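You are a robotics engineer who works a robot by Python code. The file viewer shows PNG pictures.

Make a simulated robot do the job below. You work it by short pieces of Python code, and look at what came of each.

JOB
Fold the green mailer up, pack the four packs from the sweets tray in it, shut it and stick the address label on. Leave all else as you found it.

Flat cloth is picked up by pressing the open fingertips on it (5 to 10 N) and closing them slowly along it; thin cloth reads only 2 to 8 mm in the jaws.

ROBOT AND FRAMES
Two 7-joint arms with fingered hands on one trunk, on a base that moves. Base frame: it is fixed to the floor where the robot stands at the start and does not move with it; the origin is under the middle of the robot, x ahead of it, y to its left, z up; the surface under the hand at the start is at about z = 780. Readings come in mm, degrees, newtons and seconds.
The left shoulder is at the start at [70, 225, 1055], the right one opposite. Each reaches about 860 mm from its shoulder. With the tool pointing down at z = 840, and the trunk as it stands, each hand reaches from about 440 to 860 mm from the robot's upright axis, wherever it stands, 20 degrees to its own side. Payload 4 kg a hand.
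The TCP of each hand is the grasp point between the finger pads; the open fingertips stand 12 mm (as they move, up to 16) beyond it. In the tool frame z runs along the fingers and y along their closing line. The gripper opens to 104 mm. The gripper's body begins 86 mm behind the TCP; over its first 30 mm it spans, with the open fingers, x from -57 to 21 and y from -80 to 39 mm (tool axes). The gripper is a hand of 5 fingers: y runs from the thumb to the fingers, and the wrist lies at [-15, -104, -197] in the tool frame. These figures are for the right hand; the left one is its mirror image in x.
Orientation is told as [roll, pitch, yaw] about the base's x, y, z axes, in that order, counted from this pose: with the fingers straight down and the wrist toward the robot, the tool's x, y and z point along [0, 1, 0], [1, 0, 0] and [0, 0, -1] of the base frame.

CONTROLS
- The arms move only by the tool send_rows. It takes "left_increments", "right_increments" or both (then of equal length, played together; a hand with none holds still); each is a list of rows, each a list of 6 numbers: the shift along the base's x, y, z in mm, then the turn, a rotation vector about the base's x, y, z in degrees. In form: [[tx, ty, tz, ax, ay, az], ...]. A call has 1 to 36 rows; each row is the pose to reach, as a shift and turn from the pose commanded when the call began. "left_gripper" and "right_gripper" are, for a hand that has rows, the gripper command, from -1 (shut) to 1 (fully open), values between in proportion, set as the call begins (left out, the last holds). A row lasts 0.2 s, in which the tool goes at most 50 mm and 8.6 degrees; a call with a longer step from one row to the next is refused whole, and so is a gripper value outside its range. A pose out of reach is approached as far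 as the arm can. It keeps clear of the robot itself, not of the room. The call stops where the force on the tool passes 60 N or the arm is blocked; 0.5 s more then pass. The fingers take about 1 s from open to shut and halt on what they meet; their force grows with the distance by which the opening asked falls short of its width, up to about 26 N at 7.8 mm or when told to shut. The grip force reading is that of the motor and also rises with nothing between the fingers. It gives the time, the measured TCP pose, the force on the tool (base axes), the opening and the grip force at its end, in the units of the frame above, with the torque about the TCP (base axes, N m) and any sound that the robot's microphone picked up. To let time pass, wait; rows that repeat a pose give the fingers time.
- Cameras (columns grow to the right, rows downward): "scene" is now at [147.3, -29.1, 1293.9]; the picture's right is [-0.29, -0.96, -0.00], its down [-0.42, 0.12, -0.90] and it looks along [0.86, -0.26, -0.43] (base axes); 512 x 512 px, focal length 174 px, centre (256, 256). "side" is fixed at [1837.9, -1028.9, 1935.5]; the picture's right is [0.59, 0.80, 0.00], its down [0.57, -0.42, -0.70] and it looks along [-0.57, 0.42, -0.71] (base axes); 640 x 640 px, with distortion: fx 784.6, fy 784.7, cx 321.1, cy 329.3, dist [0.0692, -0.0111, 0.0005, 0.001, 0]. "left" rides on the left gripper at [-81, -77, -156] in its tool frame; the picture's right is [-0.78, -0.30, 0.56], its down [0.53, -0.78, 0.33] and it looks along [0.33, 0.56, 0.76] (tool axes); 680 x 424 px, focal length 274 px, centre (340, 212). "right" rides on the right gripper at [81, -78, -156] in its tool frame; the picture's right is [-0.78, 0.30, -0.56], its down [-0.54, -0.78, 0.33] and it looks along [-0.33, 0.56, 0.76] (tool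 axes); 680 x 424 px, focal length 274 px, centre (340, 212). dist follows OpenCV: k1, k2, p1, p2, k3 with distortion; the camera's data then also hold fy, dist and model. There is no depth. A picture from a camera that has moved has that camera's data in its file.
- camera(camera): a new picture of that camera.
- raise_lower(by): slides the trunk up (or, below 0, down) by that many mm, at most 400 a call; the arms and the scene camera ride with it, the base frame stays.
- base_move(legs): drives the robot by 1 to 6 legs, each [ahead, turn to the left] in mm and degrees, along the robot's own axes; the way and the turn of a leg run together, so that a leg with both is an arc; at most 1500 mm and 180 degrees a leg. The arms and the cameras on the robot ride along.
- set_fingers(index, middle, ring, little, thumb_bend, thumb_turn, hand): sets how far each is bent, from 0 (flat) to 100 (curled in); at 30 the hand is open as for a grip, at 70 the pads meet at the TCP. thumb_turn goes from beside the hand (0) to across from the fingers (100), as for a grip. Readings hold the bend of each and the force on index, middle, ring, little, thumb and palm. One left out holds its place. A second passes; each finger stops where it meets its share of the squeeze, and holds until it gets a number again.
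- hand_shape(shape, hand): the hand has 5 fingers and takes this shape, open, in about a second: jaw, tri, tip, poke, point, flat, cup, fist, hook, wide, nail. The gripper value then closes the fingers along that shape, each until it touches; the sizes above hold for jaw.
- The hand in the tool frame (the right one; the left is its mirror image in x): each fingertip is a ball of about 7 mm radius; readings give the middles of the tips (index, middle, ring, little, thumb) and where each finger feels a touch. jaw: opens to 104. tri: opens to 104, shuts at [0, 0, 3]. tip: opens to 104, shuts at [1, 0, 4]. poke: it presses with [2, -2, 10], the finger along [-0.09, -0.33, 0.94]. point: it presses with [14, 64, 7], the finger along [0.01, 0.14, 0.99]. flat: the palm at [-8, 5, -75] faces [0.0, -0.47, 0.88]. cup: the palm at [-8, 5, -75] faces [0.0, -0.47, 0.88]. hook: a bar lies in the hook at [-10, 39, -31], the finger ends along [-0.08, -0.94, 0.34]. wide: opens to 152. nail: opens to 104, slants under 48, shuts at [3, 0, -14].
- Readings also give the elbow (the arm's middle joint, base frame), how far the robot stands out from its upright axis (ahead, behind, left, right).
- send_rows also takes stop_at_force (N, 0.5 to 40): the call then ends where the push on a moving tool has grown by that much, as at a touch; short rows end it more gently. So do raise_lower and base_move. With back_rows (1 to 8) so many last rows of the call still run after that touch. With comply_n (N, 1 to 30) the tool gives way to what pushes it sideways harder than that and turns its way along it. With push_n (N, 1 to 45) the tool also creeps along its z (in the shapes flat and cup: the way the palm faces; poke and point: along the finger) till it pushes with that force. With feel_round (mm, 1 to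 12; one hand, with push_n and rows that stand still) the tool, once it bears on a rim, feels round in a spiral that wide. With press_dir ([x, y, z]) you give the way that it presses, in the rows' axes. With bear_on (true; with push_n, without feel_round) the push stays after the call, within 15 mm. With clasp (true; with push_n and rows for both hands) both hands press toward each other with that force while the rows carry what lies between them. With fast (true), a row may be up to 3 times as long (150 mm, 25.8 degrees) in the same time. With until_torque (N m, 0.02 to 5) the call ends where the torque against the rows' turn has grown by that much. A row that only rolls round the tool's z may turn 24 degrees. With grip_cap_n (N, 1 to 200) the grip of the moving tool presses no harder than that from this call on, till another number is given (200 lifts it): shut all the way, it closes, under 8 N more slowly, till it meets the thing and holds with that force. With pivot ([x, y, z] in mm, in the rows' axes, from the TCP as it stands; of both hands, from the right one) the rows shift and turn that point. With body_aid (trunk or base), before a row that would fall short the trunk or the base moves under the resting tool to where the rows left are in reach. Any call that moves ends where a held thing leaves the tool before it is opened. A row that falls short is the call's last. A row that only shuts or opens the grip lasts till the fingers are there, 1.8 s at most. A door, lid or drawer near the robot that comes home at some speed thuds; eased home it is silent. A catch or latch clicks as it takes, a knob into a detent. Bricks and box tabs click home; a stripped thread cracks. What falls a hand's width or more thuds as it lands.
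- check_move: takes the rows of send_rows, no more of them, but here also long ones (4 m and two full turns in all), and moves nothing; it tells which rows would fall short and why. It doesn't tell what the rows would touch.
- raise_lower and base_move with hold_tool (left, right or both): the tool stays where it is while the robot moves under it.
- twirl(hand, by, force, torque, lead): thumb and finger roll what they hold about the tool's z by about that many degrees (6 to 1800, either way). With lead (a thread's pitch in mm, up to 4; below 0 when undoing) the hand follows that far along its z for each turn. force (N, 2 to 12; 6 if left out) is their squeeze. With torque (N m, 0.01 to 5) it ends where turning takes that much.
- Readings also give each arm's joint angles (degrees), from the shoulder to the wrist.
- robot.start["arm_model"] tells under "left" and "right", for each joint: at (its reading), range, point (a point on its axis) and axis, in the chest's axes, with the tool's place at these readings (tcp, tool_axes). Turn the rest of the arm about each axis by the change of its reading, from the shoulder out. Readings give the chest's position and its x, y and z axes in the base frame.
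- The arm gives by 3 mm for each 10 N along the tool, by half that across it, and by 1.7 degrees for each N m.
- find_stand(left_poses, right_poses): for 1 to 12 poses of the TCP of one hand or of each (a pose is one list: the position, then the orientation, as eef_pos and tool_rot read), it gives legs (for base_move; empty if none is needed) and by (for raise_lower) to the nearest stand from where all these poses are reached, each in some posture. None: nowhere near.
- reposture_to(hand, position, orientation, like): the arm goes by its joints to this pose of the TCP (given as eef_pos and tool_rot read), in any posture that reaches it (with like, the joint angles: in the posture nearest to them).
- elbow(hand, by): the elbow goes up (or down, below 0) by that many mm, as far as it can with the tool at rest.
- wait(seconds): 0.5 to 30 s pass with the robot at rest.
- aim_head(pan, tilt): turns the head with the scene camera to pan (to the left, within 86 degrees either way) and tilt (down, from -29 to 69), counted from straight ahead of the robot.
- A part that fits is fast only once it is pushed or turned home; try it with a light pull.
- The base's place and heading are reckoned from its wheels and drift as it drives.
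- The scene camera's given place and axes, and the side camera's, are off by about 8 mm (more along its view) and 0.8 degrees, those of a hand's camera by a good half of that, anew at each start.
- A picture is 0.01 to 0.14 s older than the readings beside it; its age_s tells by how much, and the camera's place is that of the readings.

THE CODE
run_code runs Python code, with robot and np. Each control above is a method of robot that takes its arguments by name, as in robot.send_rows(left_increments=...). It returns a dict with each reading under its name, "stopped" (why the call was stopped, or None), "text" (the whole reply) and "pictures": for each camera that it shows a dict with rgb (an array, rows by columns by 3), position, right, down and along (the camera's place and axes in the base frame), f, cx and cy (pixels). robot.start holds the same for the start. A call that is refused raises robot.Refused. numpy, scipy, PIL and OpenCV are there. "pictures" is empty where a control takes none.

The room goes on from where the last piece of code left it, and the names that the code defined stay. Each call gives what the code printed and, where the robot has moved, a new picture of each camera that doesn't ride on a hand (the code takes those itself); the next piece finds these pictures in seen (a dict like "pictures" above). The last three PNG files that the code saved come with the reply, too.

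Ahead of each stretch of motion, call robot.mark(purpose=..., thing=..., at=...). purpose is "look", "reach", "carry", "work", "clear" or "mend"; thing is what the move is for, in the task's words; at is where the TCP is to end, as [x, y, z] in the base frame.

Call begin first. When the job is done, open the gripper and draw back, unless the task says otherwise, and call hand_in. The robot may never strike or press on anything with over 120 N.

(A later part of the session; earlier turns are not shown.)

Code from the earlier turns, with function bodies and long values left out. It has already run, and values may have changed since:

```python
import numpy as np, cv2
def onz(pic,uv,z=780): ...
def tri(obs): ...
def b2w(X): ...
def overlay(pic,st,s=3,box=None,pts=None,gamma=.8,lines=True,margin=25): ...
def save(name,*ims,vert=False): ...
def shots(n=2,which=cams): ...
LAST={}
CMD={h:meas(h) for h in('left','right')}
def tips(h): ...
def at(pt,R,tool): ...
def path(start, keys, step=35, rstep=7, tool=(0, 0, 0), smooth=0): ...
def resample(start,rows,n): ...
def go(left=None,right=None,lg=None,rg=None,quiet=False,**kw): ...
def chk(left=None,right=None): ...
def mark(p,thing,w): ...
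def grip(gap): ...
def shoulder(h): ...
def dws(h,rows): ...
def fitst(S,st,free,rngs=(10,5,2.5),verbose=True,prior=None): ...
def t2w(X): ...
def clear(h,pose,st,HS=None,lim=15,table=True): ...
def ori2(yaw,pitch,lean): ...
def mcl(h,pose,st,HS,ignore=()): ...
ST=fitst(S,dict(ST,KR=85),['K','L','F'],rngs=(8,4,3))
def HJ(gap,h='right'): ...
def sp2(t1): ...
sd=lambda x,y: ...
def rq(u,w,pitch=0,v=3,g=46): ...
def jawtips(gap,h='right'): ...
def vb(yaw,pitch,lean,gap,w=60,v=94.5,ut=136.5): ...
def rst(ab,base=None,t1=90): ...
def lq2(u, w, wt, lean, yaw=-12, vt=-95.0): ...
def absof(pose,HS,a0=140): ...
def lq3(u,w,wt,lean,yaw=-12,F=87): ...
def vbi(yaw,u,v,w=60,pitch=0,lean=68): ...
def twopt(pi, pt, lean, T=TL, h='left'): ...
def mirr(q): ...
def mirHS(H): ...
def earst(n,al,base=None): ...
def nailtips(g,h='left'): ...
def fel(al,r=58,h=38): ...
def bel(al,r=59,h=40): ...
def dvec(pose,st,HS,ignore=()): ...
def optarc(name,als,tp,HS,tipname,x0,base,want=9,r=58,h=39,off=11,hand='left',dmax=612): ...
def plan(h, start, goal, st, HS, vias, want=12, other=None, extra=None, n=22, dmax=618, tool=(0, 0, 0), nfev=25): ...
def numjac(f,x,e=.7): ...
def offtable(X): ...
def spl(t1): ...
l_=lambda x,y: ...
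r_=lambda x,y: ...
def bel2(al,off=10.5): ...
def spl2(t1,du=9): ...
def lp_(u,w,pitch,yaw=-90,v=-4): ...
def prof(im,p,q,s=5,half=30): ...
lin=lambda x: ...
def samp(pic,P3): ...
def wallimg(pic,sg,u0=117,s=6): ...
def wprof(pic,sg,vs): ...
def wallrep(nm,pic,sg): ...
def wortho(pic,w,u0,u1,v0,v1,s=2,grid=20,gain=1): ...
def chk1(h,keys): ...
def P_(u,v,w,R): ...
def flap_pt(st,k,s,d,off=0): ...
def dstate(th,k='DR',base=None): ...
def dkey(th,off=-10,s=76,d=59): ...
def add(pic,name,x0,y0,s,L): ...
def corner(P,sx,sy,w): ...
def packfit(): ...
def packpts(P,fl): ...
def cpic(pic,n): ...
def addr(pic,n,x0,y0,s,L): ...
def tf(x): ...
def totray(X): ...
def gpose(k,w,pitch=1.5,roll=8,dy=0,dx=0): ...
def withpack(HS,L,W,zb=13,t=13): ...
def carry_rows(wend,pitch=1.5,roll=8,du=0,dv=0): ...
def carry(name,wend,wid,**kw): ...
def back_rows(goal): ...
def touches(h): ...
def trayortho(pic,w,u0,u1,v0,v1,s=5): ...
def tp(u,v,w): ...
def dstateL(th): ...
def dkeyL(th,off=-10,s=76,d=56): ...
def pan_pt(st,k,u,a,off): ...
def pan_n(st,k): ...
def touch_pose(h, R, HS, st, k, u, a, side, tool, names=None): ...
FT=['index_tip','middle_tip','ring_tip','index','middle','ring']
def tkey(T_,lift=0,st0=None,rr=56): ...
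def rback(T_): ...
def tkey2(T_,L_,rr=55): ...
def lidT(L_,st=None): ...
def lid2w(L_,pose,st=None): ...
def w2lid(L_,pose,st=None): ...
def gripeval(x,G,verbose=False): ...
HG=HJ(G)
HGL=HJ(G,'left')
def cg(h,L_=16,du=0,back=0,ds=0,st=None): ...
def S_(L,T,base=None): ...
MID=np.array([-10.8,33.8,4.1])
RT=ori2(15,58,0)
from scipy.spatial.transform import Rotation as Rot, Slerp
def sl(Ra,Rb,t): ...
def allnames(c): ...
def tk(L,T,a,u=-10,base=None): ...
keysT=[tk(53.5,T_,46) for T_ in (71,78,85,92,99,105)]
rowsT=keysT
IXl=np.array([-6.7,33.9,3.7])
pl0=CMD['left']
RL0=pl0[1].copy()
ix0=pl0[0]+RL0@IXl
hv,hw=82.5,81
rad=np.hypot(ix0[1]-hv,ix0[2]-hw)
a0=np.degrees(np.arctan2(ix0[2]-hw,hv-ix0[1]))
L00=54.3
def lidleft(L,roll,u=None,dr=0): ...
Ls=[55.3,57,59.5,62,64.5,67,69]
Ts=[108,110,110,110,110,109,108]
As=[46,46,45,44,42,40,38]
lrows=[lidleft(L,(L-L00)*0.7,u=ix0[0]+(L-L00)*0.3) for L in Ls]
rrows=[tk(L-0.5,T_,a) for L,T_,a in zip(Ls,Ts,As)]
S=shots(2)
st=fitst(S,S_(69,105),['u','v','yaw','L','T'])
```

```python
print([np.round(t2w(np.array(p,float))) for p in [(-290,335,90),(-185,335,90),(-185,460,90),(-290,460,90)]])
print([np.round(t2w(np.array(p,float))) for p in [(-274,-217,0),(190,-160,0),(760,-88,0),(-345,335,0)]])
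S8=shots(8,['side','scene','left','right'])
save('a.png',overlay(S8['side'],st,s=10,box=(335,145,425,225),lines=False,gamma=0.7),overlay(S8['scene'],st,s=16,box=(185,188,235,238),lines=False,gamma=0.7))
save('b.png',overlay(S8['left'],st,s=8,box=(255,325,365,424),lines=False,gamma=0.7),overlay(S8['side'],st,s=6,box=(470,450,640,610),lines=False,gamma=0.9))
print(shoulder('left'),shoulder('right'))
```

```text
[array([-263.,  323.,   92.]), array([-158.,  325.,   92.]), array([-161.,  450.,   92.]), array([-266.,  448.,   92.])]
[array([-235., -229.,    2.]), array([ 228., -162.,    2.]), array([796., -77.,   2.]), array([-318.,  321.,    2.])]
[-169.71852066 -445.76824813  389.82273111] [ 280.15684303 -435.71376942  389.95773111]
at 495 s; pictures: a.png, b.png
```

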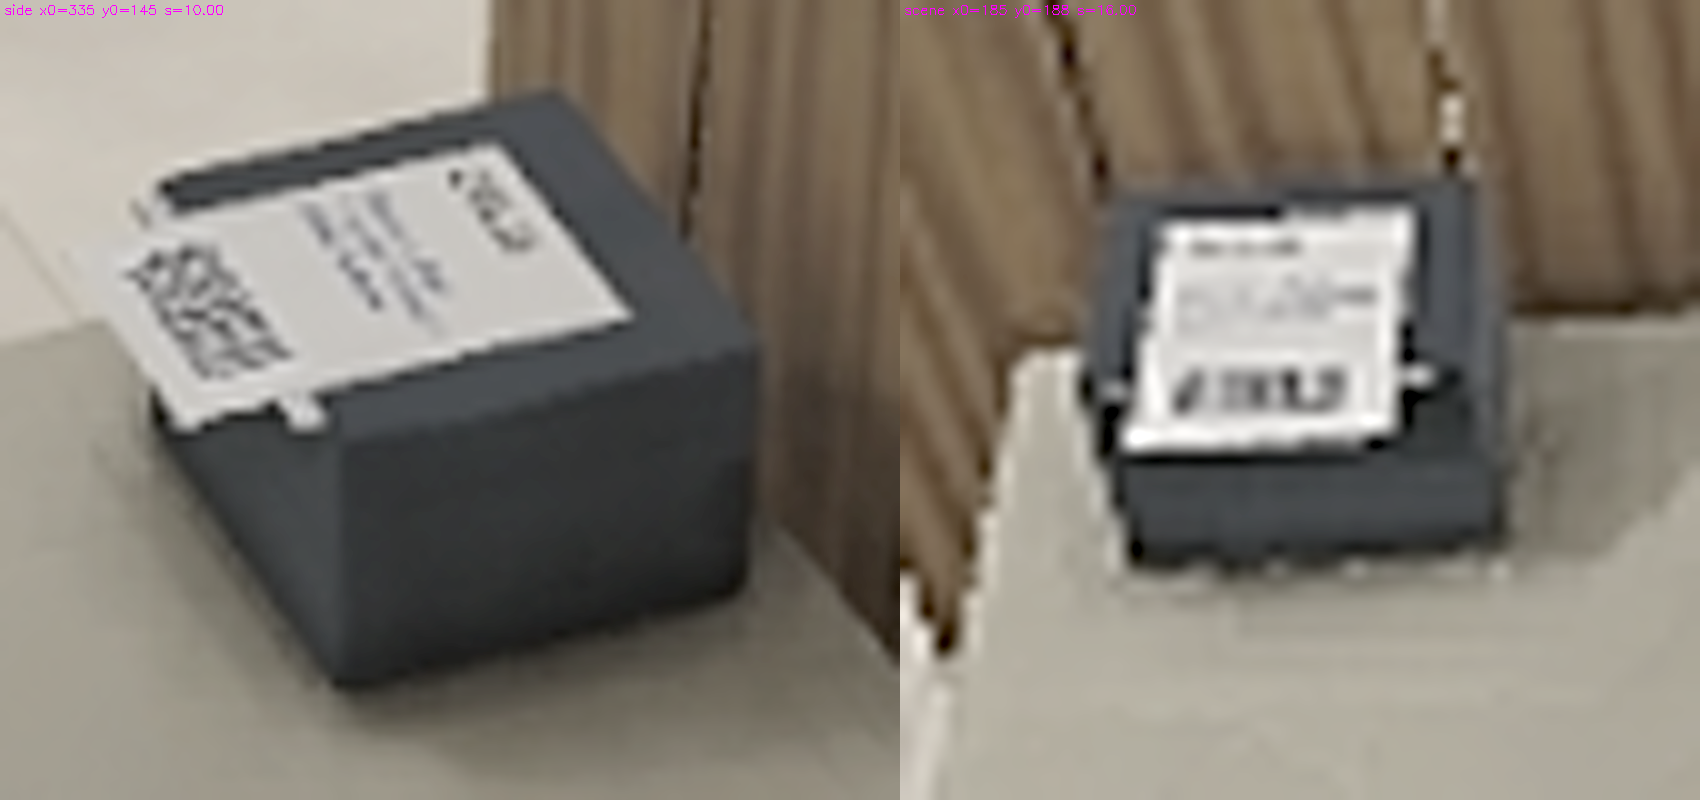

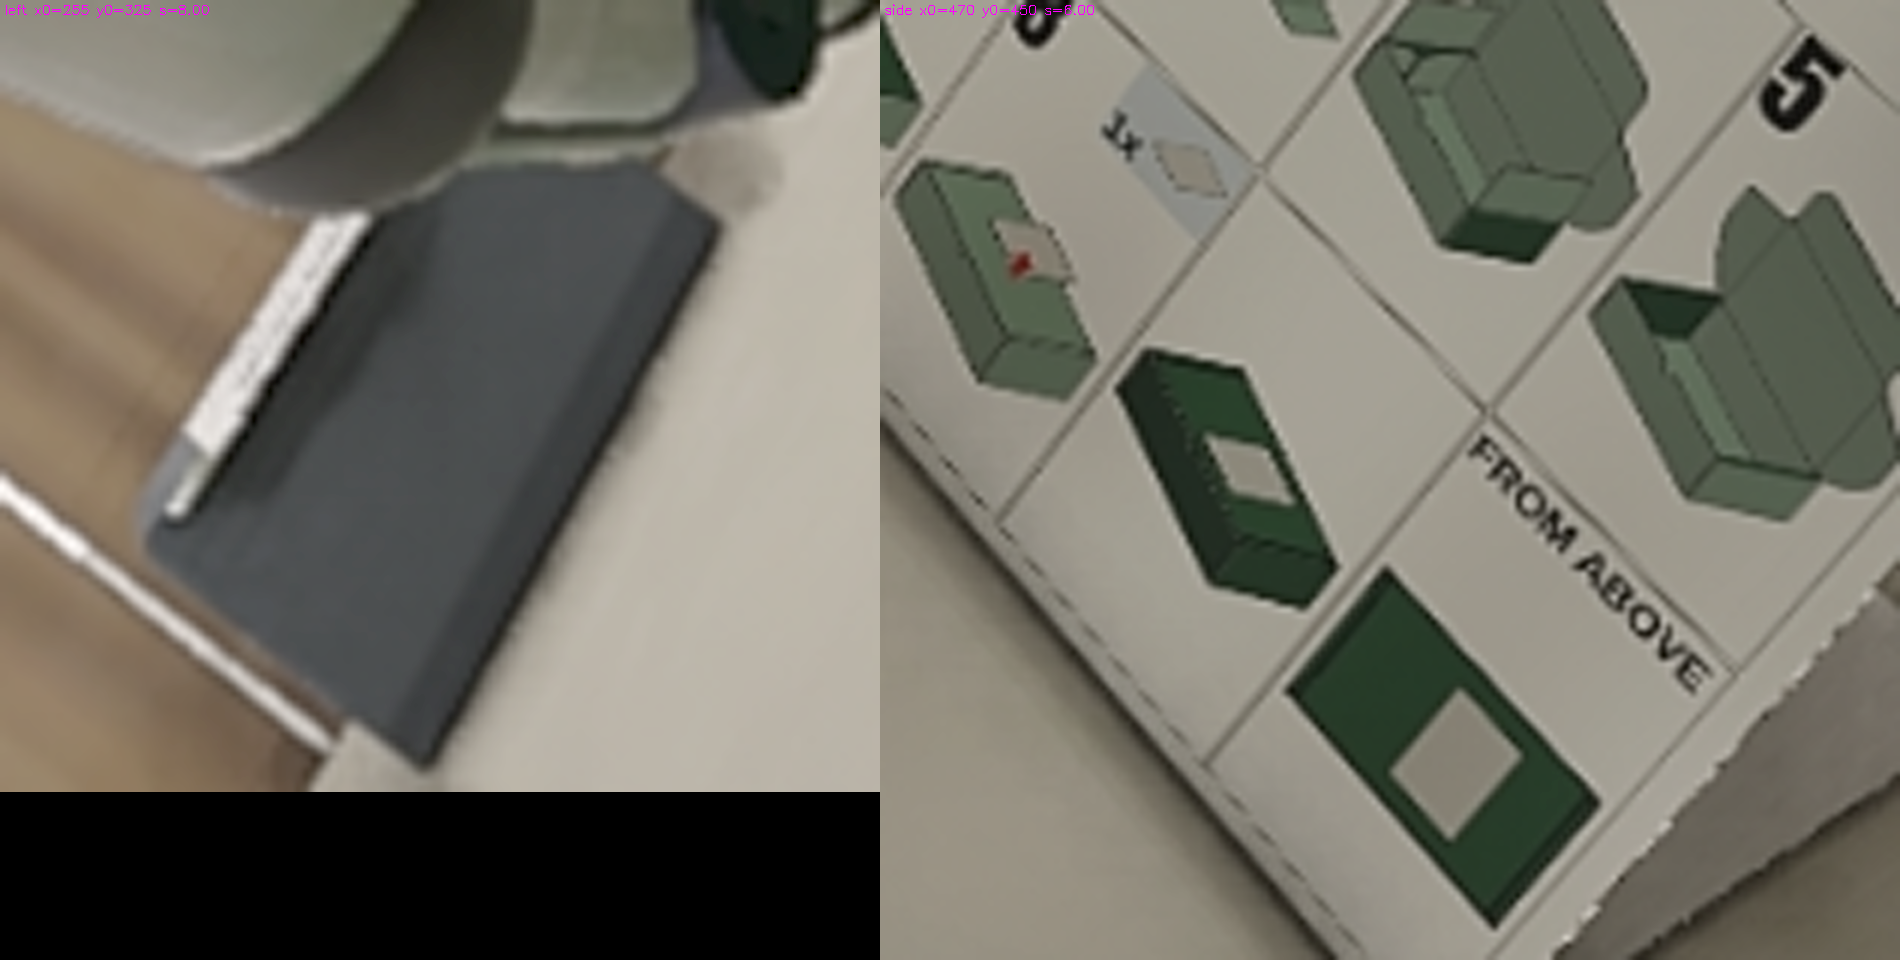

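```python
Ls2=[70.5,73,76,79,82,85,87.5,89.5,91]
lrows=[lidleft(L,10.3+(L-69)*0.48,u=ix0[0]+(L-L00)*0.3) for L in Ls2]
pr=CMD['right']
offs=[(0,-5,1),(1,-10,3),(2,-14,6),(4,-18,10),(6,-21,14),(8,-24,18),(10,-26,22),(12,-28,26),(13,-29,28)]
rrows=[(pr[0]+np.array(o,float),pr[1]) for o in offs]
for L,a,b in zip(Ls2,lrows,rrows):
    s=S_(min(L-1.5,90),92)
    print(L,np.round(a[0]+a[1]@IXl),mcl('right',b,s,HG))
mark('work','mailer lid',lrows[-1][0])
r=go(left=lrows,right=rrows,stop_at_force=12)
print(np.round(tips('left')[0],1),touches('left'))
S=shots(2)
st=fitst(S,S_(88,92),['u','v','yaw','L'])
save('a.png',overlay(S['side'],st,s=4,lines=False),overlay(S['scene'],st,s=4,lines=False))
save('b.png',overlay(S['left'],st,s=2,box=(0,0,680,424),lines=False),overlay(S['right'],st,s=2,box=(0,0,680,424),lines=False),vert=True)
```

```text
70.5 [-96. -26. 123.] (-4.6, 'ring_tip', 'T')
73 [-95. -28. 118.] (1.9, 'ring_tip', 'T')
76 [-94. -30. 113.] (7.4, 'ring_tip', 'T')
79 [-93. -31. 107.] (12.4, 'ring_tip', 'T')
82 [-92. -32. 101.] (17.1, 'ring_tip', 'T')
85 [-91. -33.  95.] (25.0, 'middle_tip', 'T')
87.5 [-91. -34.  90.] (33.6, 'middle_tip', 'L')
89.5 [-90. -34.  86.] (41.9, 'middle_tip', 'L')
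91 [-89. -34.  83.] (46.3, 'middle_tip', 'F')
t 497.1 stopped: None
  ! left_touch: [[-8.4, 33.8, 8.6], -, -, -, -]
  ! left joints allow a turn about the tool's z of: [70.0, -70.0]
  ! right joints allow a turn about the tool's z of: [80.0, -180.0]
  left tcp [-120.7  -41.    69.4] err [-0.5 -0.1  1.6] 0.4 F [-0.5 -1.5  3. ] gap 54.7 fing [3.3, 0.1, 0.0, 0.0, 0.0, 0.0] q [-1, 59, -34, 118, 25, 3, -8]
  right tcp [  -4.5 -130.5  103.9] err [-1.2  0.1  0.7] 0.3 F [-0.2  0.7 -0.2] gap 53.3 fing [0.0, 0.0, 0.0, 0.0, 0.0, 0.1] q [21, 21, -90, 120, -73, -79, 82]
[-89.8 -32.5  84.5] [(0, array([-87.86596182, -31.49258378,  80.31004319]))]
{'side': 65, 'scene': 111, 'left': 30, 'right': 16} med 0.39 {'u': (-0.8, 0.4), 'v': (0.6, 0.3), 'yaw': (-0.2, 0.2), 'L': (89.8, 0.1)}
at 497 s; pictures: scene, side, a.png, b.png
```

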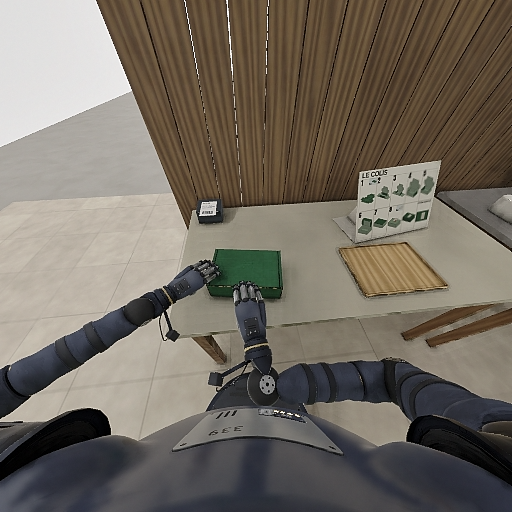

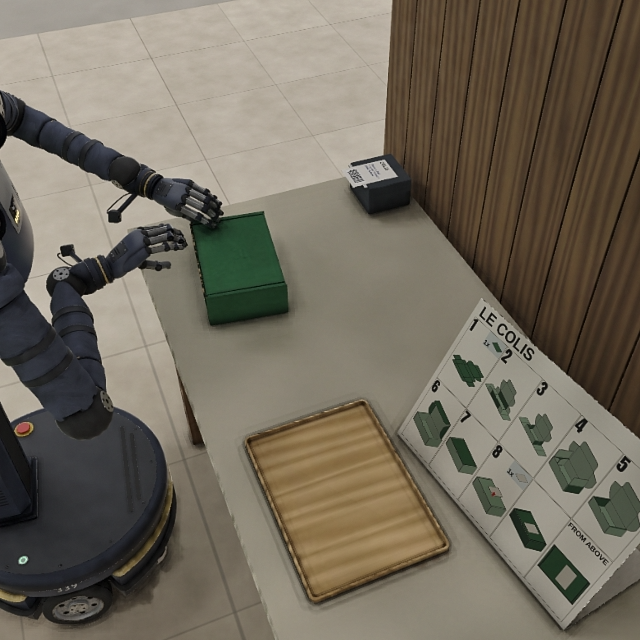

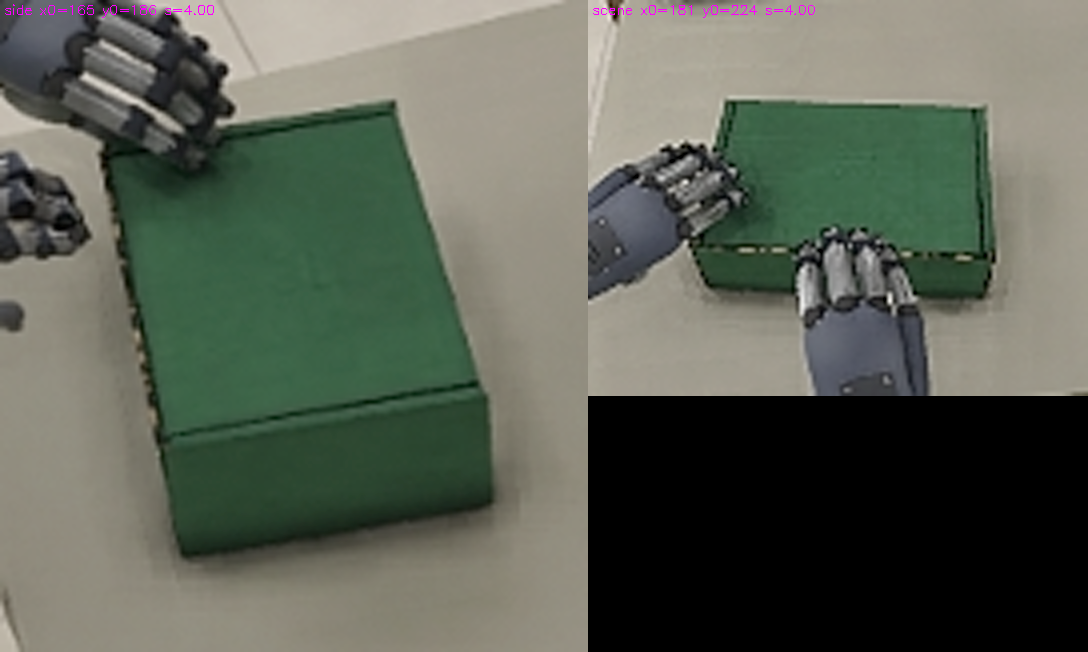

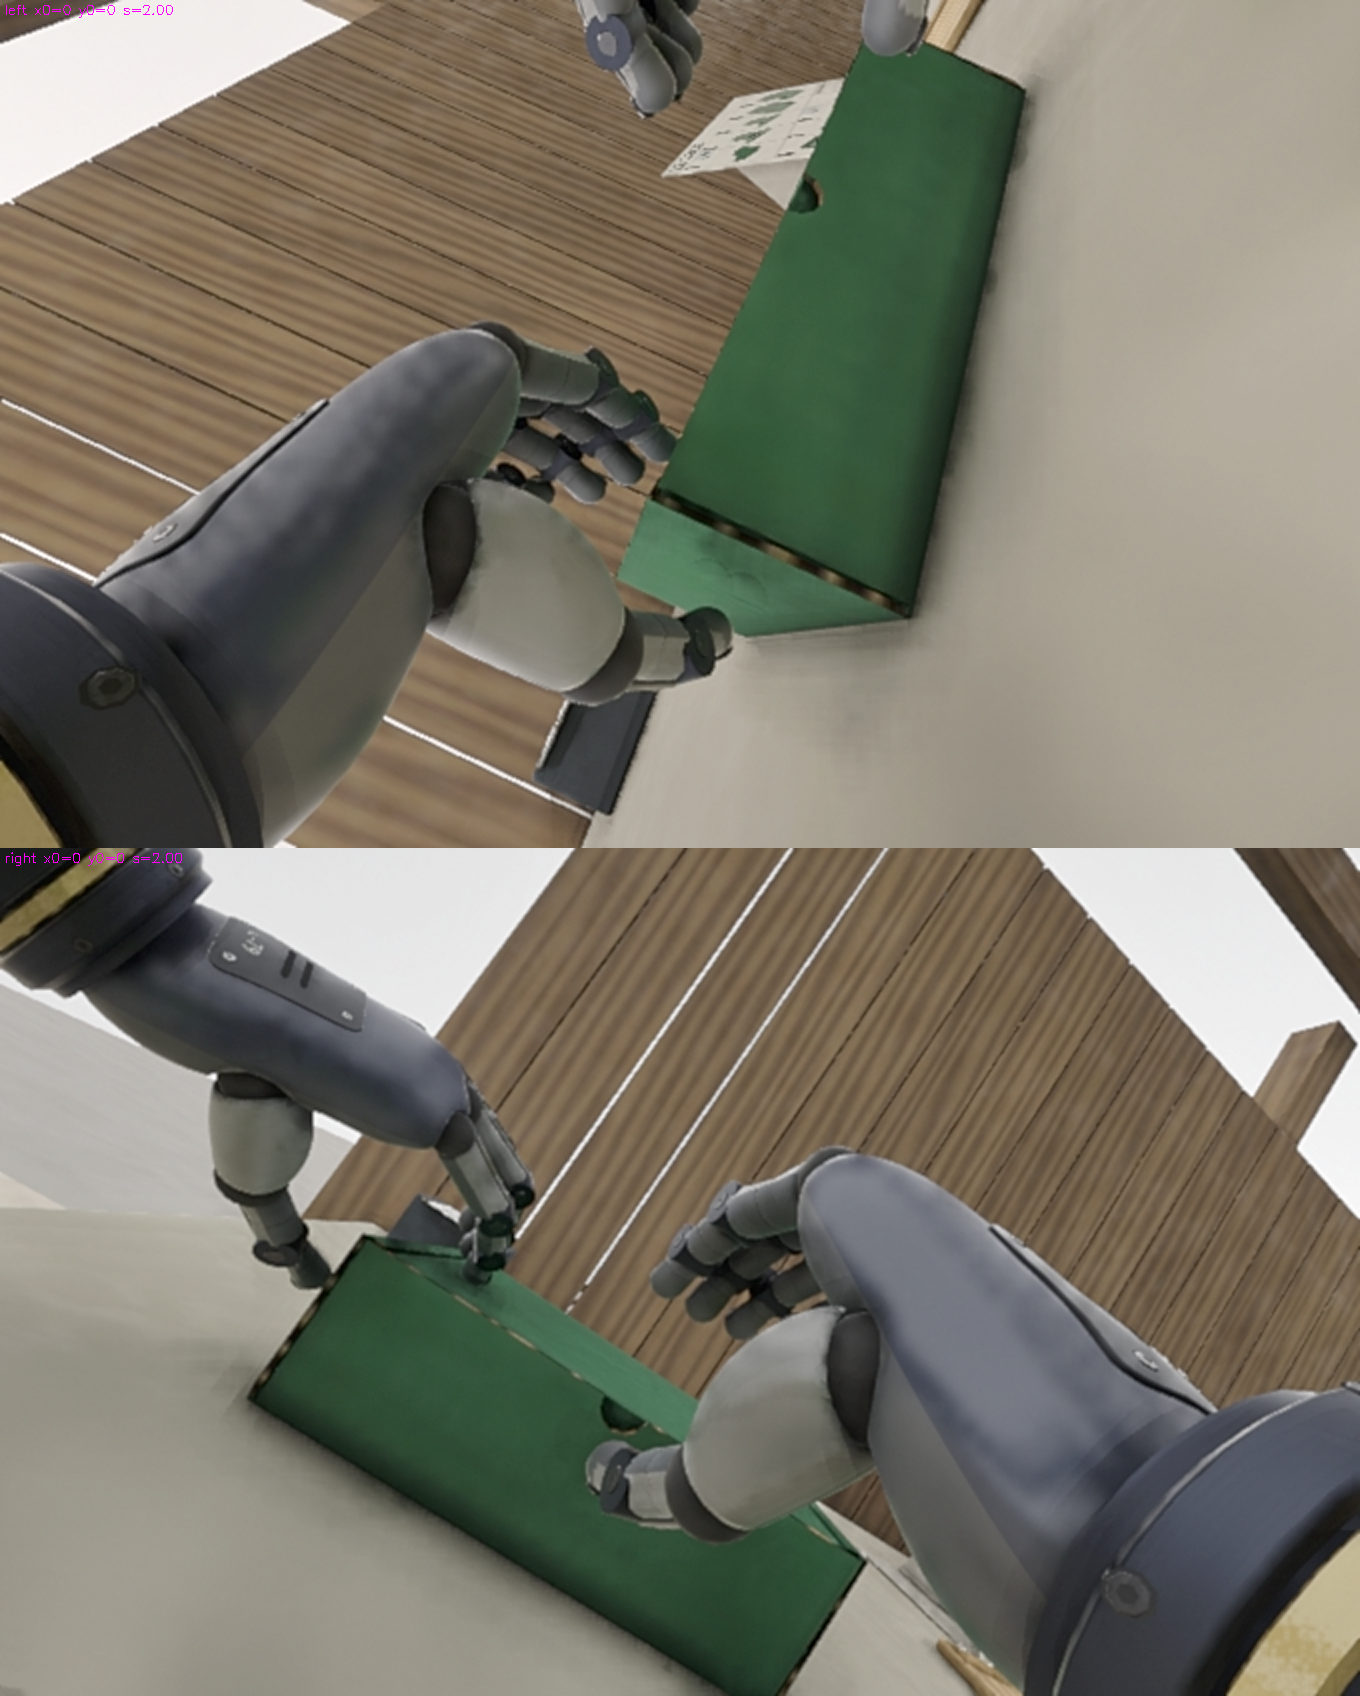

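```python
pl=CMD['left']
lrows=[(pl[0]+np.array([0,0,-d]),pl[1]) for d in (1.5,3,4.5,6,7.5)]
mark('work','mailer lid',lrows[-1][0])
r=go(left=lrows,stop_at_force=6)
print(np.round(tips('left')[0],1),touches('left'))
S=shots(2)
st=fitst(S,S_(90,92),['u','v','yaw','L'])
save('a.png',overlay(S['side'],st,s=4,lines=False),overlay(S['right'],st,s=3,box=(100,170,450,424),lines=False))
```

```text
t 498.9 stopped: stopped in row 5 (left hand): the force on the tool changed by as much as was asked; the commanded pose now lies on the row's line, as far along as the tool got
  ! left_touch: [[-9.7, 33.8, 8.9], -, -, -, -]
  ! left joints allow a turn about the tool's z of: [70.0, -70.0]
  ! stopped in row 5 (left hand): the force on the tool changed by as much as was asked; the commanded pose now lies on the row's line, as far along as the tool got
  left tcp [-120.4  -40.9   65.5] err [0. 0. 0.] 0.0 F [ 0.3 -0.2  3. ] gap 54.8 fing [3.2, 0.1, 0.0, 0.1, 0.0, 0.0] q [-1, 59, -34, 118, 24, 4, -8]
[-89.7 -32.5  80.9] [(0, array([-86.78159819, -32.12351948,  75.88697478]))]
{'side': 66, 'scene': 105, 'left': 27, 'right': 16} med 0.54 {'u': (-0.5, 0.4), 'v': (-0.0, 0.3), 'yaw': (-0.7, 0.2), 'L': (90.9, 0.2)}
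at 499 s; pictures: scene, side, a.png
```

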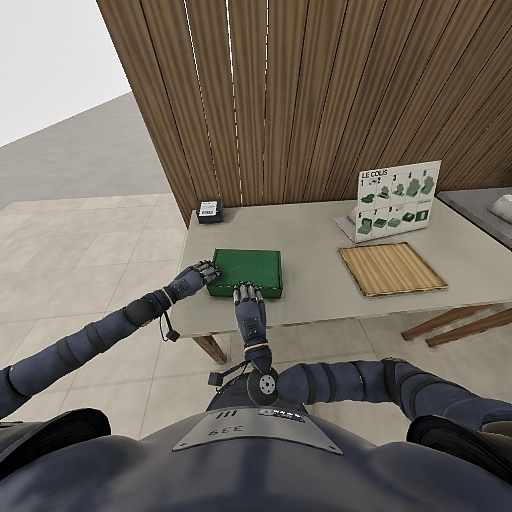

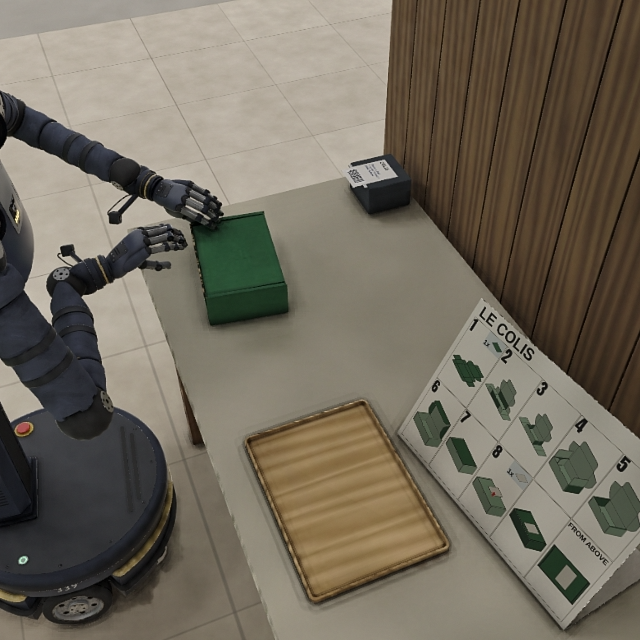

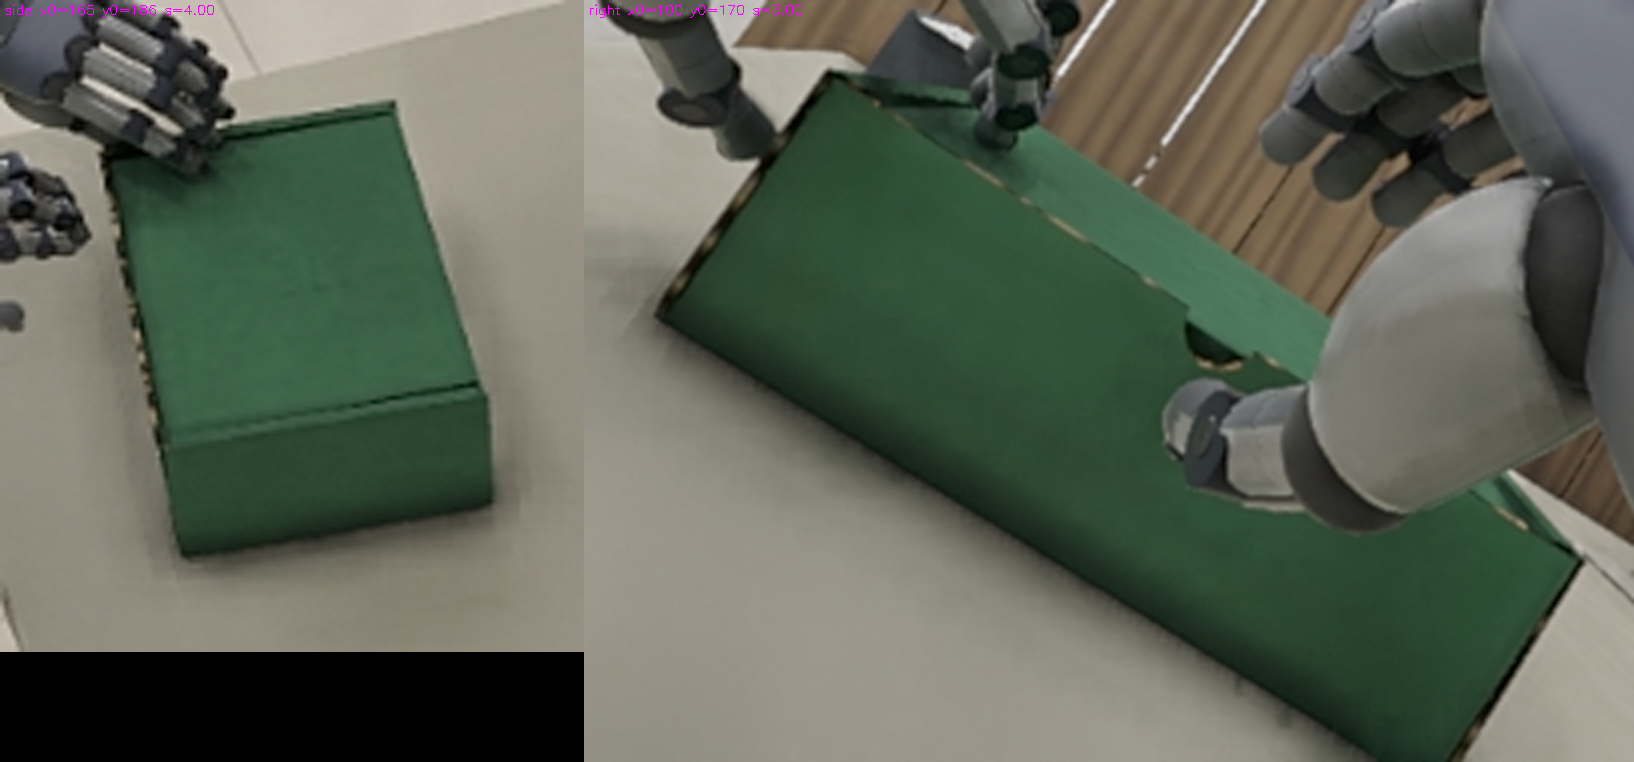

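```python
pl=CMD['left']
lrows=[(pl[0]+np.array([-d*0.25,0,d]),pl[1]) for d in (3,8,16,26,38)]
mark('clear','mailer lid',lrows[-1][0])
r=go(left=lrows)
print(np.round(tips('left')[0],1),touches('left'))
S=shots(2)
st=fitst(S,S_(88,92),['u','v','yaw','L'])
save('a.png',overlay(S['side'],st,s=4,lines=False),overlay(S['right'],st,s=3,box=(100,140,450,424),lines=False))
save('b.png',overlay(S['left'],st,s=2,box=(0,0,680,424),lines=False))
```

```text
t 500.4 stopped: None
  ! left joints allow a turn about the tool's z of: [10.0, -70.0]
  left tcp [-130.   -39.9  102.4] err [-0.1  1.1 -1.1] 0.8 F [ 0.5  0.3 -0.6] gap 54.2 fing [0.0, 0.0, 0.0, 0.0, 0.0, 0.1] q [-1, 64, -30, 123, 27, 1, -6]
[-99.  -31.4 117.4] []
{'side': 85, 'scene': 130, 'left': 58, 'right': 20} med 0.48 {'u': (-0.7, 0.3), 'v': (-0.3, 0.3), 'yaw': (-0.9, 0.2), 'L': (89.1, 0.2)}
at 500 s; pictures: scene, side, a.png, b.png
```

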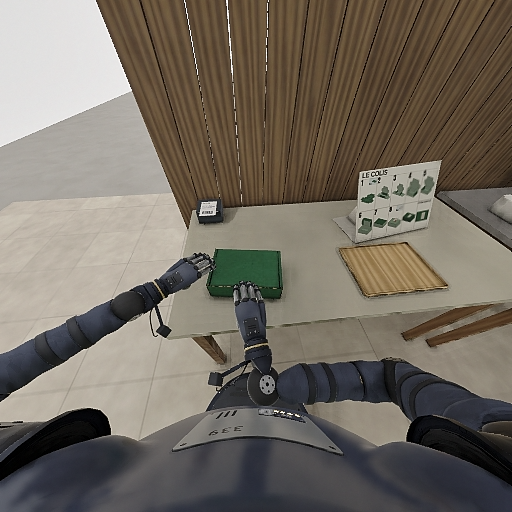

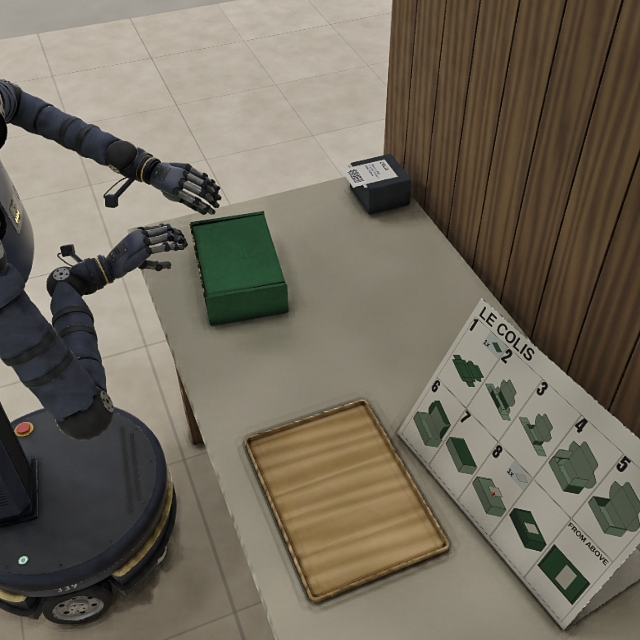

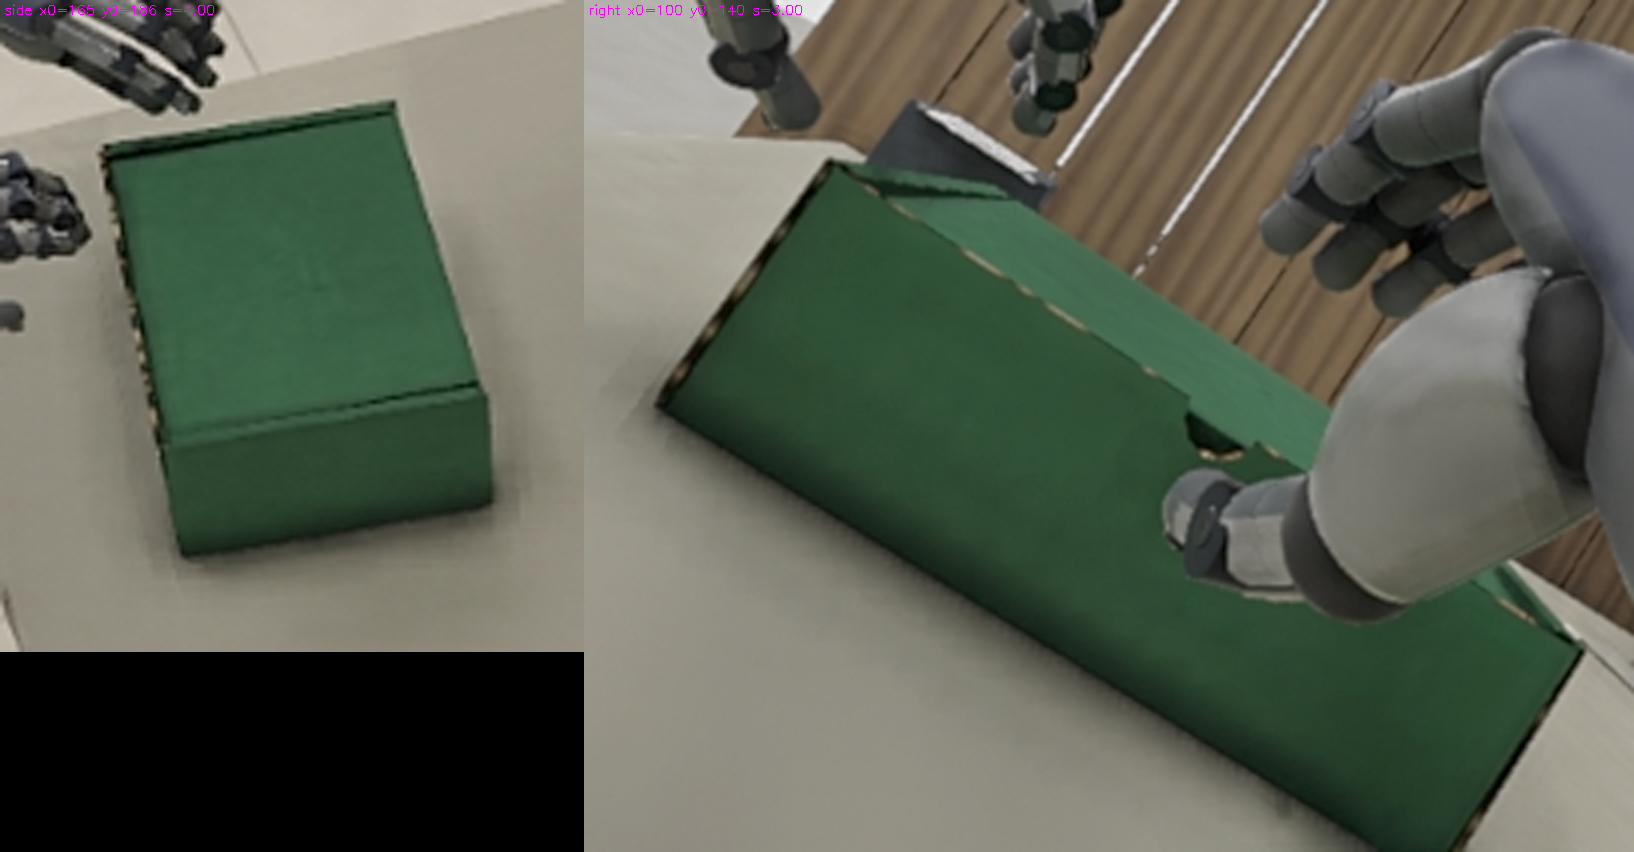

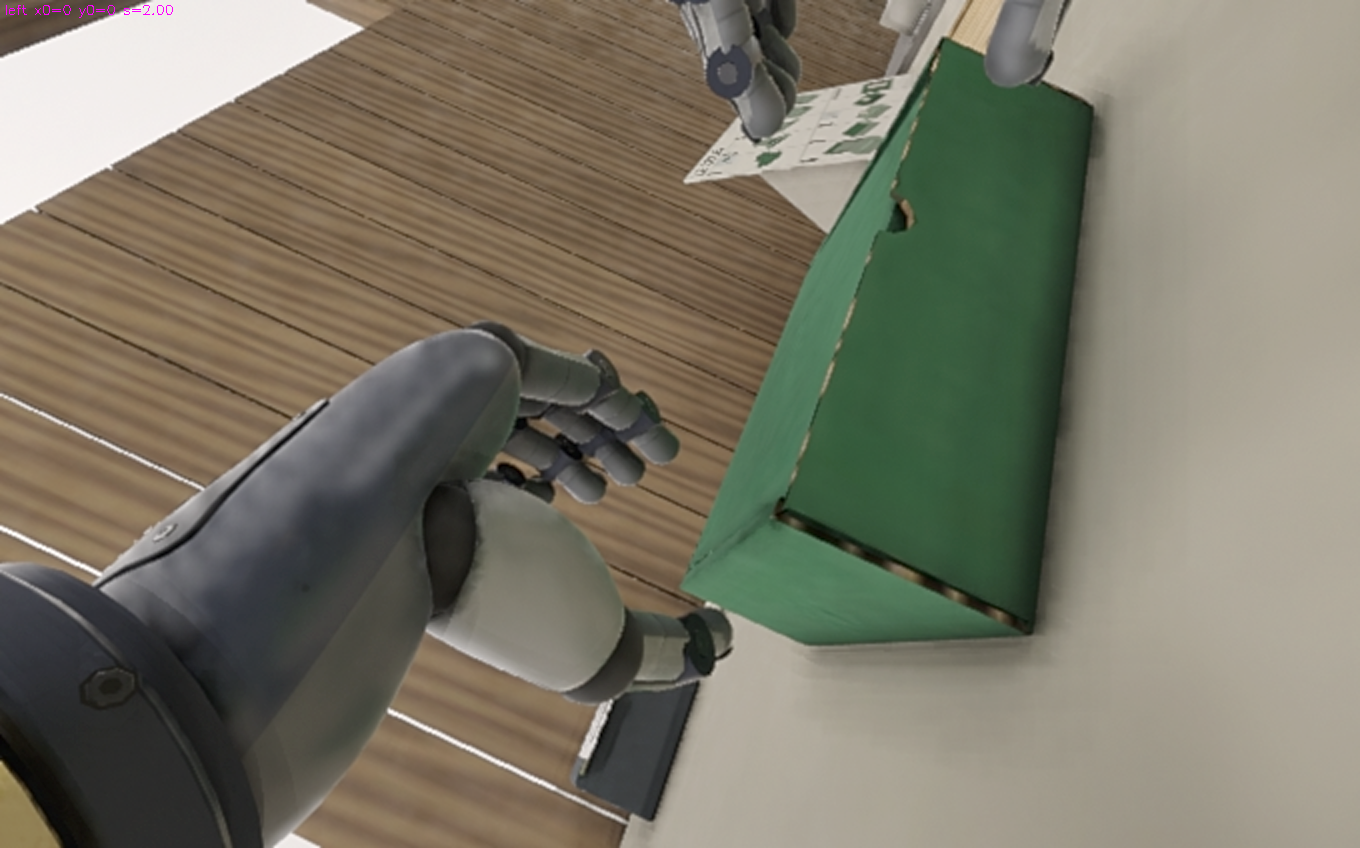

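```python
import cv2
ST.update({'u':-0.8,'v':0.2,'yaw':-0.4,'L':91,'T':90,'DL':90,'DR':90})
sd_={'fl':(384.5,159.3),'fr':(398.3,176.7),'nr':(353.5,188.0),'nl':(341.5,170)}
sc_={'fl':(201.06,201.75),'fr':(217.06,201.0),'nr':(216,215.4),'nl':(198.75,216.1)}
LB={}
for k in sd_:
    X=tri([(S8['side'],np.array(sd_[k])-0.5),(S8['scene'],np.array(sc_[k])-0.5)])
    print(k,X)
    X=X[0] if isinstance(X,tuple) else X
    LB[k]=b2w(X); print('   ',np.round(LB[k],1))
for nm,p in {'bfr':(369.2,214),'bbr':(409.7,204)}.items(): print(nm,np.round(b2w(onz(S8['side'],np.array(p)-0.5,780.3)),1))
for nm,p in {'bfl':(199.25,223.6),'bfr':(223,222.25)}.items(): print(nm,np.round(b2w(onz(S8['scene'],np.array(p)-0.5,780.3)),1))
# card
src=np.float32([(1386,568),(1600,803),(1494,929),(1286,689)]); dst=np.float32([(-127,84),(127,84),(127,-84),(-127,-84)])
Hh=cv2.getPerspectiveTransform(src,dst)
print(np.round(cv2.perspectiveTransform(np.float32([[(1460,688),(1521,755),(1450,840),(1389,771)]]),Hh)))
```

```text
fl (array([596.69142437,  41.88291554, 861.26471855]), [2.7533790003752276, 2.75337900037534])
    [-264.4  408.    80.9]
fr (array([675.02955298,  19.17336814, 862.32006271]), [1.9453497067342718, 1.9453497067340577])
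    [-183.4  417.6   82. ]
nr (array([644.18806796, -91.59641307, 858.7267019 ]), [0.3975102955539271, 0.39751029555372397])
    [-168.7  303.6   78.4]
nl (array([566.52486936, -67.2063871 , 857.37452767]), [1.1465324997961805, 1.1465324997962598])
    [-249.7  295.8   77.1]
bfr [-162.4  342.6   -0. ]
bbr [-176.1  449.1   -0. ]
bfl [-277.7  335.4   -0. ]
bfr [-154.8  351.2   -0. ]
[[[-16.  56.]
  [ 56.  57.]
  [ 56. -58.]
  [-17. -58.]]]
at 500 s; pictures: none, as the robot has not moved
```

```python
def boxd(X,c,half,yaw):
    Rz=Rot.from_rotvec([0,0,np.radians(yaw)]).as_matrix()
    q=np.abs((X-c)@Rz)-half
    return np.linalg.norm(np.maximum(q,0),axis=1)+np.minimum(q.max(1),0)
PRN=dict(c=np.array([-224.,395,40]),half=np.array([60,56,40.]),yaw=7)
def obst(pose,HS):
    N,C,rr=HS; X=pose[0]+C@pose[1].T; o={}
    for nm,d in (('prn',boxd(X,PRN['c'],PRN['half'],PRN['yaw'])),('box',boxd(X,np.array([ST['u'],ST['v'],41]),np.array([128,85,41.]),ST['yaw'])),('tab',X[:,2])):
        d=d-rr; i=np.argmin(d); o[nm]=(round(float(d[i])),N[i])
    return o
H30=HJ(30,'left')
for yaw in (7,-3,-13):
    for pitch in (60,65):
        Rg=ori2(yaw,pitch,0)
        g=(np.array([-211,314,81.]),Rg)
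        pre=(g[0]+np.array([0,-35,0]),Rg)
        print(yaw,pitch,np.round(dws('left',[g])),obst(g,H30),obst(pre,H30))
print(np.round(CMD['left'][1],2),CMD['left'][0])
```

```text
7 60 [616] {'prn': (14, np.str_('middle_tip')), 'box': (23, np.str_('camera')), 'tab': (41, np.str_('wrist'))} {'prn': (43, np.str_('middle_tip')), 'box': (-11, np.str_('camera')), 'tab': (41, np.str_('wrist'))}
7 65 [625] {'prn': (16, np.str_('middle_tip')), 'box': (22, np.str_('camera')), 'tab': (22, np.str_('wrist'))} {'prn': (45, np.str_('middle_tip')), 'box': (-13, np.str_('camera')), 'tab': (22, np.str_('wrist'))}
-3 60 [620] {'prn': (14, np.str_('middle_tip')), 'box': (7, np.str_('camera')), 'tab': (41, np.str_('wrist'))} {'prn': (41, np.str_('middle_tip')), 'box': (-15, np.str_('camera')), 'tab': (41, np.str_('wrist'))}
-3 65 [630] {'prn': (15, np.str_('middle_tip')), 'box': (6, np.str_('camera')), 'tab': (22, np.str_('wrist'))} {'prn': (43, np.str_('middle_tip')), 'box': (-19, np.str_('camera')), 'tab': (22, np.str_('wrist'))}
-13 60 [632] {'prn': (13, np.str_('middle_tip')), 'box': (22, np.str_('camera')), 'tab': (41, np.str_('wrist'))} {'prn': (39, np.str_('ring_tip')), 'box': (17, np.str_('camera')), 'tab': (41, np.str_('wrist'))}
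-13 65 [642] {'prn': (15, np.str_('middle_tip')), 'box': (21, np.str_('camera')), 'tab': (22, np.str_('wrist'))} {'prn': (41, np.str_('ring_tip')), 'box': (17, np.str_('camera')), 'tab': (22, np.str_('wrist'))}
[[-0.6   0.75  0.27]
 [ 0.63  0.25  0.73]
 [ 0.48  0.61 -0.63]] [-129.89487368  -40.92716232  103.47623111]
at 500 s; pictures: none, as the robot has not moved
```

```python
RG=ori2(8,62,0)
RLc=CMD['left'][1]
kl=[(np.array([-185,-15,150.]),sl(RLc,RG,0.2)),(np.array([-262,95,172.]),sl(RLc,RG,0.65)),(np.array([-285,205,160.]),RG),(np.array([-284,262,132.]),RG)]
lrows=path(CMD['left'],kl,step=32,rstep=6.5,smooth=1)
RP=ori2(62,8,0)
RRc=CMD['right'][1]
kr=[(np.array([35,-122,150.]),sl(RRc,RP,0.2)),(np.array([95,-60,172.]),sl(RRc,RP,0.6)),(np.array([125,15,160.]),RP)]
rrows=path(CMD['right'],kr,step=32,rstep=6.5,smooth=1)
print(len(lrows),len(rrows))
n=max(len(lrows),len(rrows))
lrows=resample(CMD['left'],lrows,n) if len(lrows)<n else lrows
rrows=resample(CMD['right'],rrows,n) if len(rrows)<n else rrows
H40=HJ(40,'right')
for a,b in zip(lrows,rrows): print(np.round(a[0]),{k:v[0] for k,v in obst(a,HGL).items()},np.round(b[0]),{k:v[0] for k,v in obst(b,HG).items()})
rest=path(lrows[-1],[(np.array([-277,303,88.]),RG),(np.array([-262,307,81.]),RG),(np.array([-211,313,81.]),RG)],step=20)
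for a in rest: print(np.round(a[0]),obst(a,H30))
c=chk(left=lrows+rest,right=rrows+[rrows[-1]]*len(rest))
```

```text
13 11
[-151.  -31.  122.] {'prn': 351, 'box': 41, 'tab': 90} [  11. -127.  121.] {'prn': 478, 'box': 53, 'tab': 84}
[-173.  -21.  140.] {'prn': 343, 'box': 66, 'tab': 107} [  26. -124.  139.] {'prn': 481, 'box': 57, 'tab': 103}
[-192.   -4.  152.] {'prn': 329, 'box': 87, 'tab': 118} [  39. -116.  150.] {'prn': 479, 'box': 57, 'tab': 116}
[-209.   20.  157.] {'prn': 306, 'box': 102, 'tab': 121} [  51. -105.  156.] {'prn': 473, 'box': 55, 'tab': 123}
[-226.   44.  162.] {'prn': 285, 'box': 110, 'tab': 124} [ 63. -93. 160.] {'prn': 466, 'box': 54, 'tab': 129}
[-243.   68.  167.] {'prn': 263, 'box': 98, 'tab': 128} [ 74. -81. 164.] {'prn': 460, 'box': 55, 'tab': 135}
[-260.   92.  171.] {'prn': 243, 'box': 92, 'tab': 131} [ 86. -70. 169.] {'prn': 453, 'box': 59, 'tab': 141}
[-267.  121.  169.] {'prn': 217, 'box': 81, 'tab': 128} [ 95. -57. 170.] {'prn': 444, 'box': 63, 'tab': 145}
[-274.  150.  166.] {'prn': 191, 'box': 74, 'tab': 124} [102. -43. 169.] {'prn': 432, 'box': 64, 'tab': 146}
[-280.  179.  163.] {'prn': 166, 'box': 69, 'tab': 117} [108. -28. 167.] {'prn': 420, 'box': 64, 'tab': 146}
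[-285.  208.  158.] {'prn': 138, 'box': 64, 'tab': 111} [113. -14. 165.] {'prn': 408, 'box': 65, 'tab': 145}
[-284.  235.  145.] {'prn': 109, 'box': 53, 'tab': 98} [119.   1. 162.] {'prn': 397, 'box': 66, 'tab': 145}
[-284.  262.  132.] {'prn': 79, 'box': 42, 'tab': 85} [125.  15. 160.] {'prn': 386, 'box': 69, 'tab': 145}
[-282.  274.  119.] {'prn': (61, np.str_('thumb_tip')), 'box': (31, np.str_('camera')), 'tab': (71, np.str_('wrist'))}
[-280.  287.  105.] {'prn': (46, np.str_('index_tip')), 'box': (25, np.str_('camera')), 'tab': (58, np.str_('wrist'))}
[-278.  299.   92.] {'prn': (28, np.str_('index_tip')), 'box': (26, np.str_('camera')), 'tab': (45, np.str_('wrist'))}
[-265.  306.   83.] {'prn': (17, np.str_('index_tip')), 'box': (22, np.str_('camera')), 'tab': (35, np.str_('wrist'))}
[-248.  309.   81.] {'prn': (16, np.str_('middle_tip')), 'box': (19, np.str_('camera')), 'tab': (34, np.str_('wrist'))}
[-229.  311.   81.] {'prn': (16, np.str_('middle_tip')), 'box': (21, np.str_('camera')), 'tab': (34, np.str_('wrist'))}
[-211.  313.   81.] {'prn': (16, np.str_('middle_tip')), 'box': (19, np.str_('wrist')), 'tab': (34, np.str_('wrist'))}
check: every row is in reach
left fingertips at the last pose, as now bent (base frame): [[620.0, -49.0, 889.0], [603.0, -45.0, 889.0], [586.0, -43.0, 892.0], [569.0, -48.0, 899.0], [605.0, -80.0, 829.0]]
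right fingertips at the last pose, as now bent (base frame): [[776.0, -449.0, 942.0], [789.0, -438.0, 942.0], [802.0, -428.0, 945.0], [813.0, -417.0, 958.0], [824.0, -498.0, 933.0]]
at 500 s; pictures: scene, side
```

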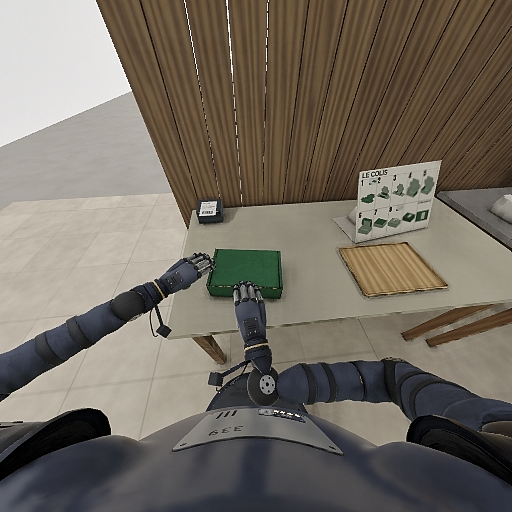

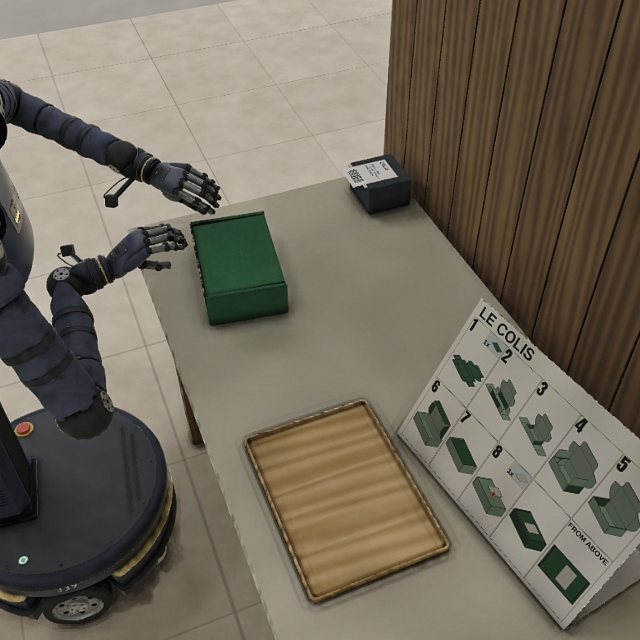

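```python
mark('reach','address label',lrows[-1][0])
r=go(left=lrows,right=rrows,lg=grip(34),rg=grip(36))
SL1=shots(4)
pts=np.array([LB[k] for k in ('fl','fr','nr','nl')])
save('a.png',overlay(SL1['left'],ST,s=2.5,box=(0,0,680,424),pts=pts,lines=False))
save('b.png',overlay(SL1['side'],ST,s=8,box=(300,110,430,230),pts=pts,lines=False))
```

```text
t 503.6 stopped: None
  ! left joints allow a turn about the tool's z of: [300.0, -20.0]
  ! right joints allow a turn about the tool's z of: [160.0, -170.0]
  left tcp [-285.3  262.1  132.4] err [-1.3  0.1  0.4] 0.5 F [ 0.4 -0.5  0.1] gap 34.0 fing [0.0, 0.0, 0.0, 0.0, 0.0, 0.0] q [30, 9, 3, 67, 13, 1, -6]
  right tcp [123.5  13.5 161.5] err [-1.5 -1.5  1.5] 0.3 F [-0.5  0.3  0.7] gap 34.4 fing [0.0, 0.0, 0.2, 0.0, 0.0, 0.1] q [83, 48, -89, 108, 85, -42, -2]
at 504 s; pictures: scene, side, a.png, b.png
```

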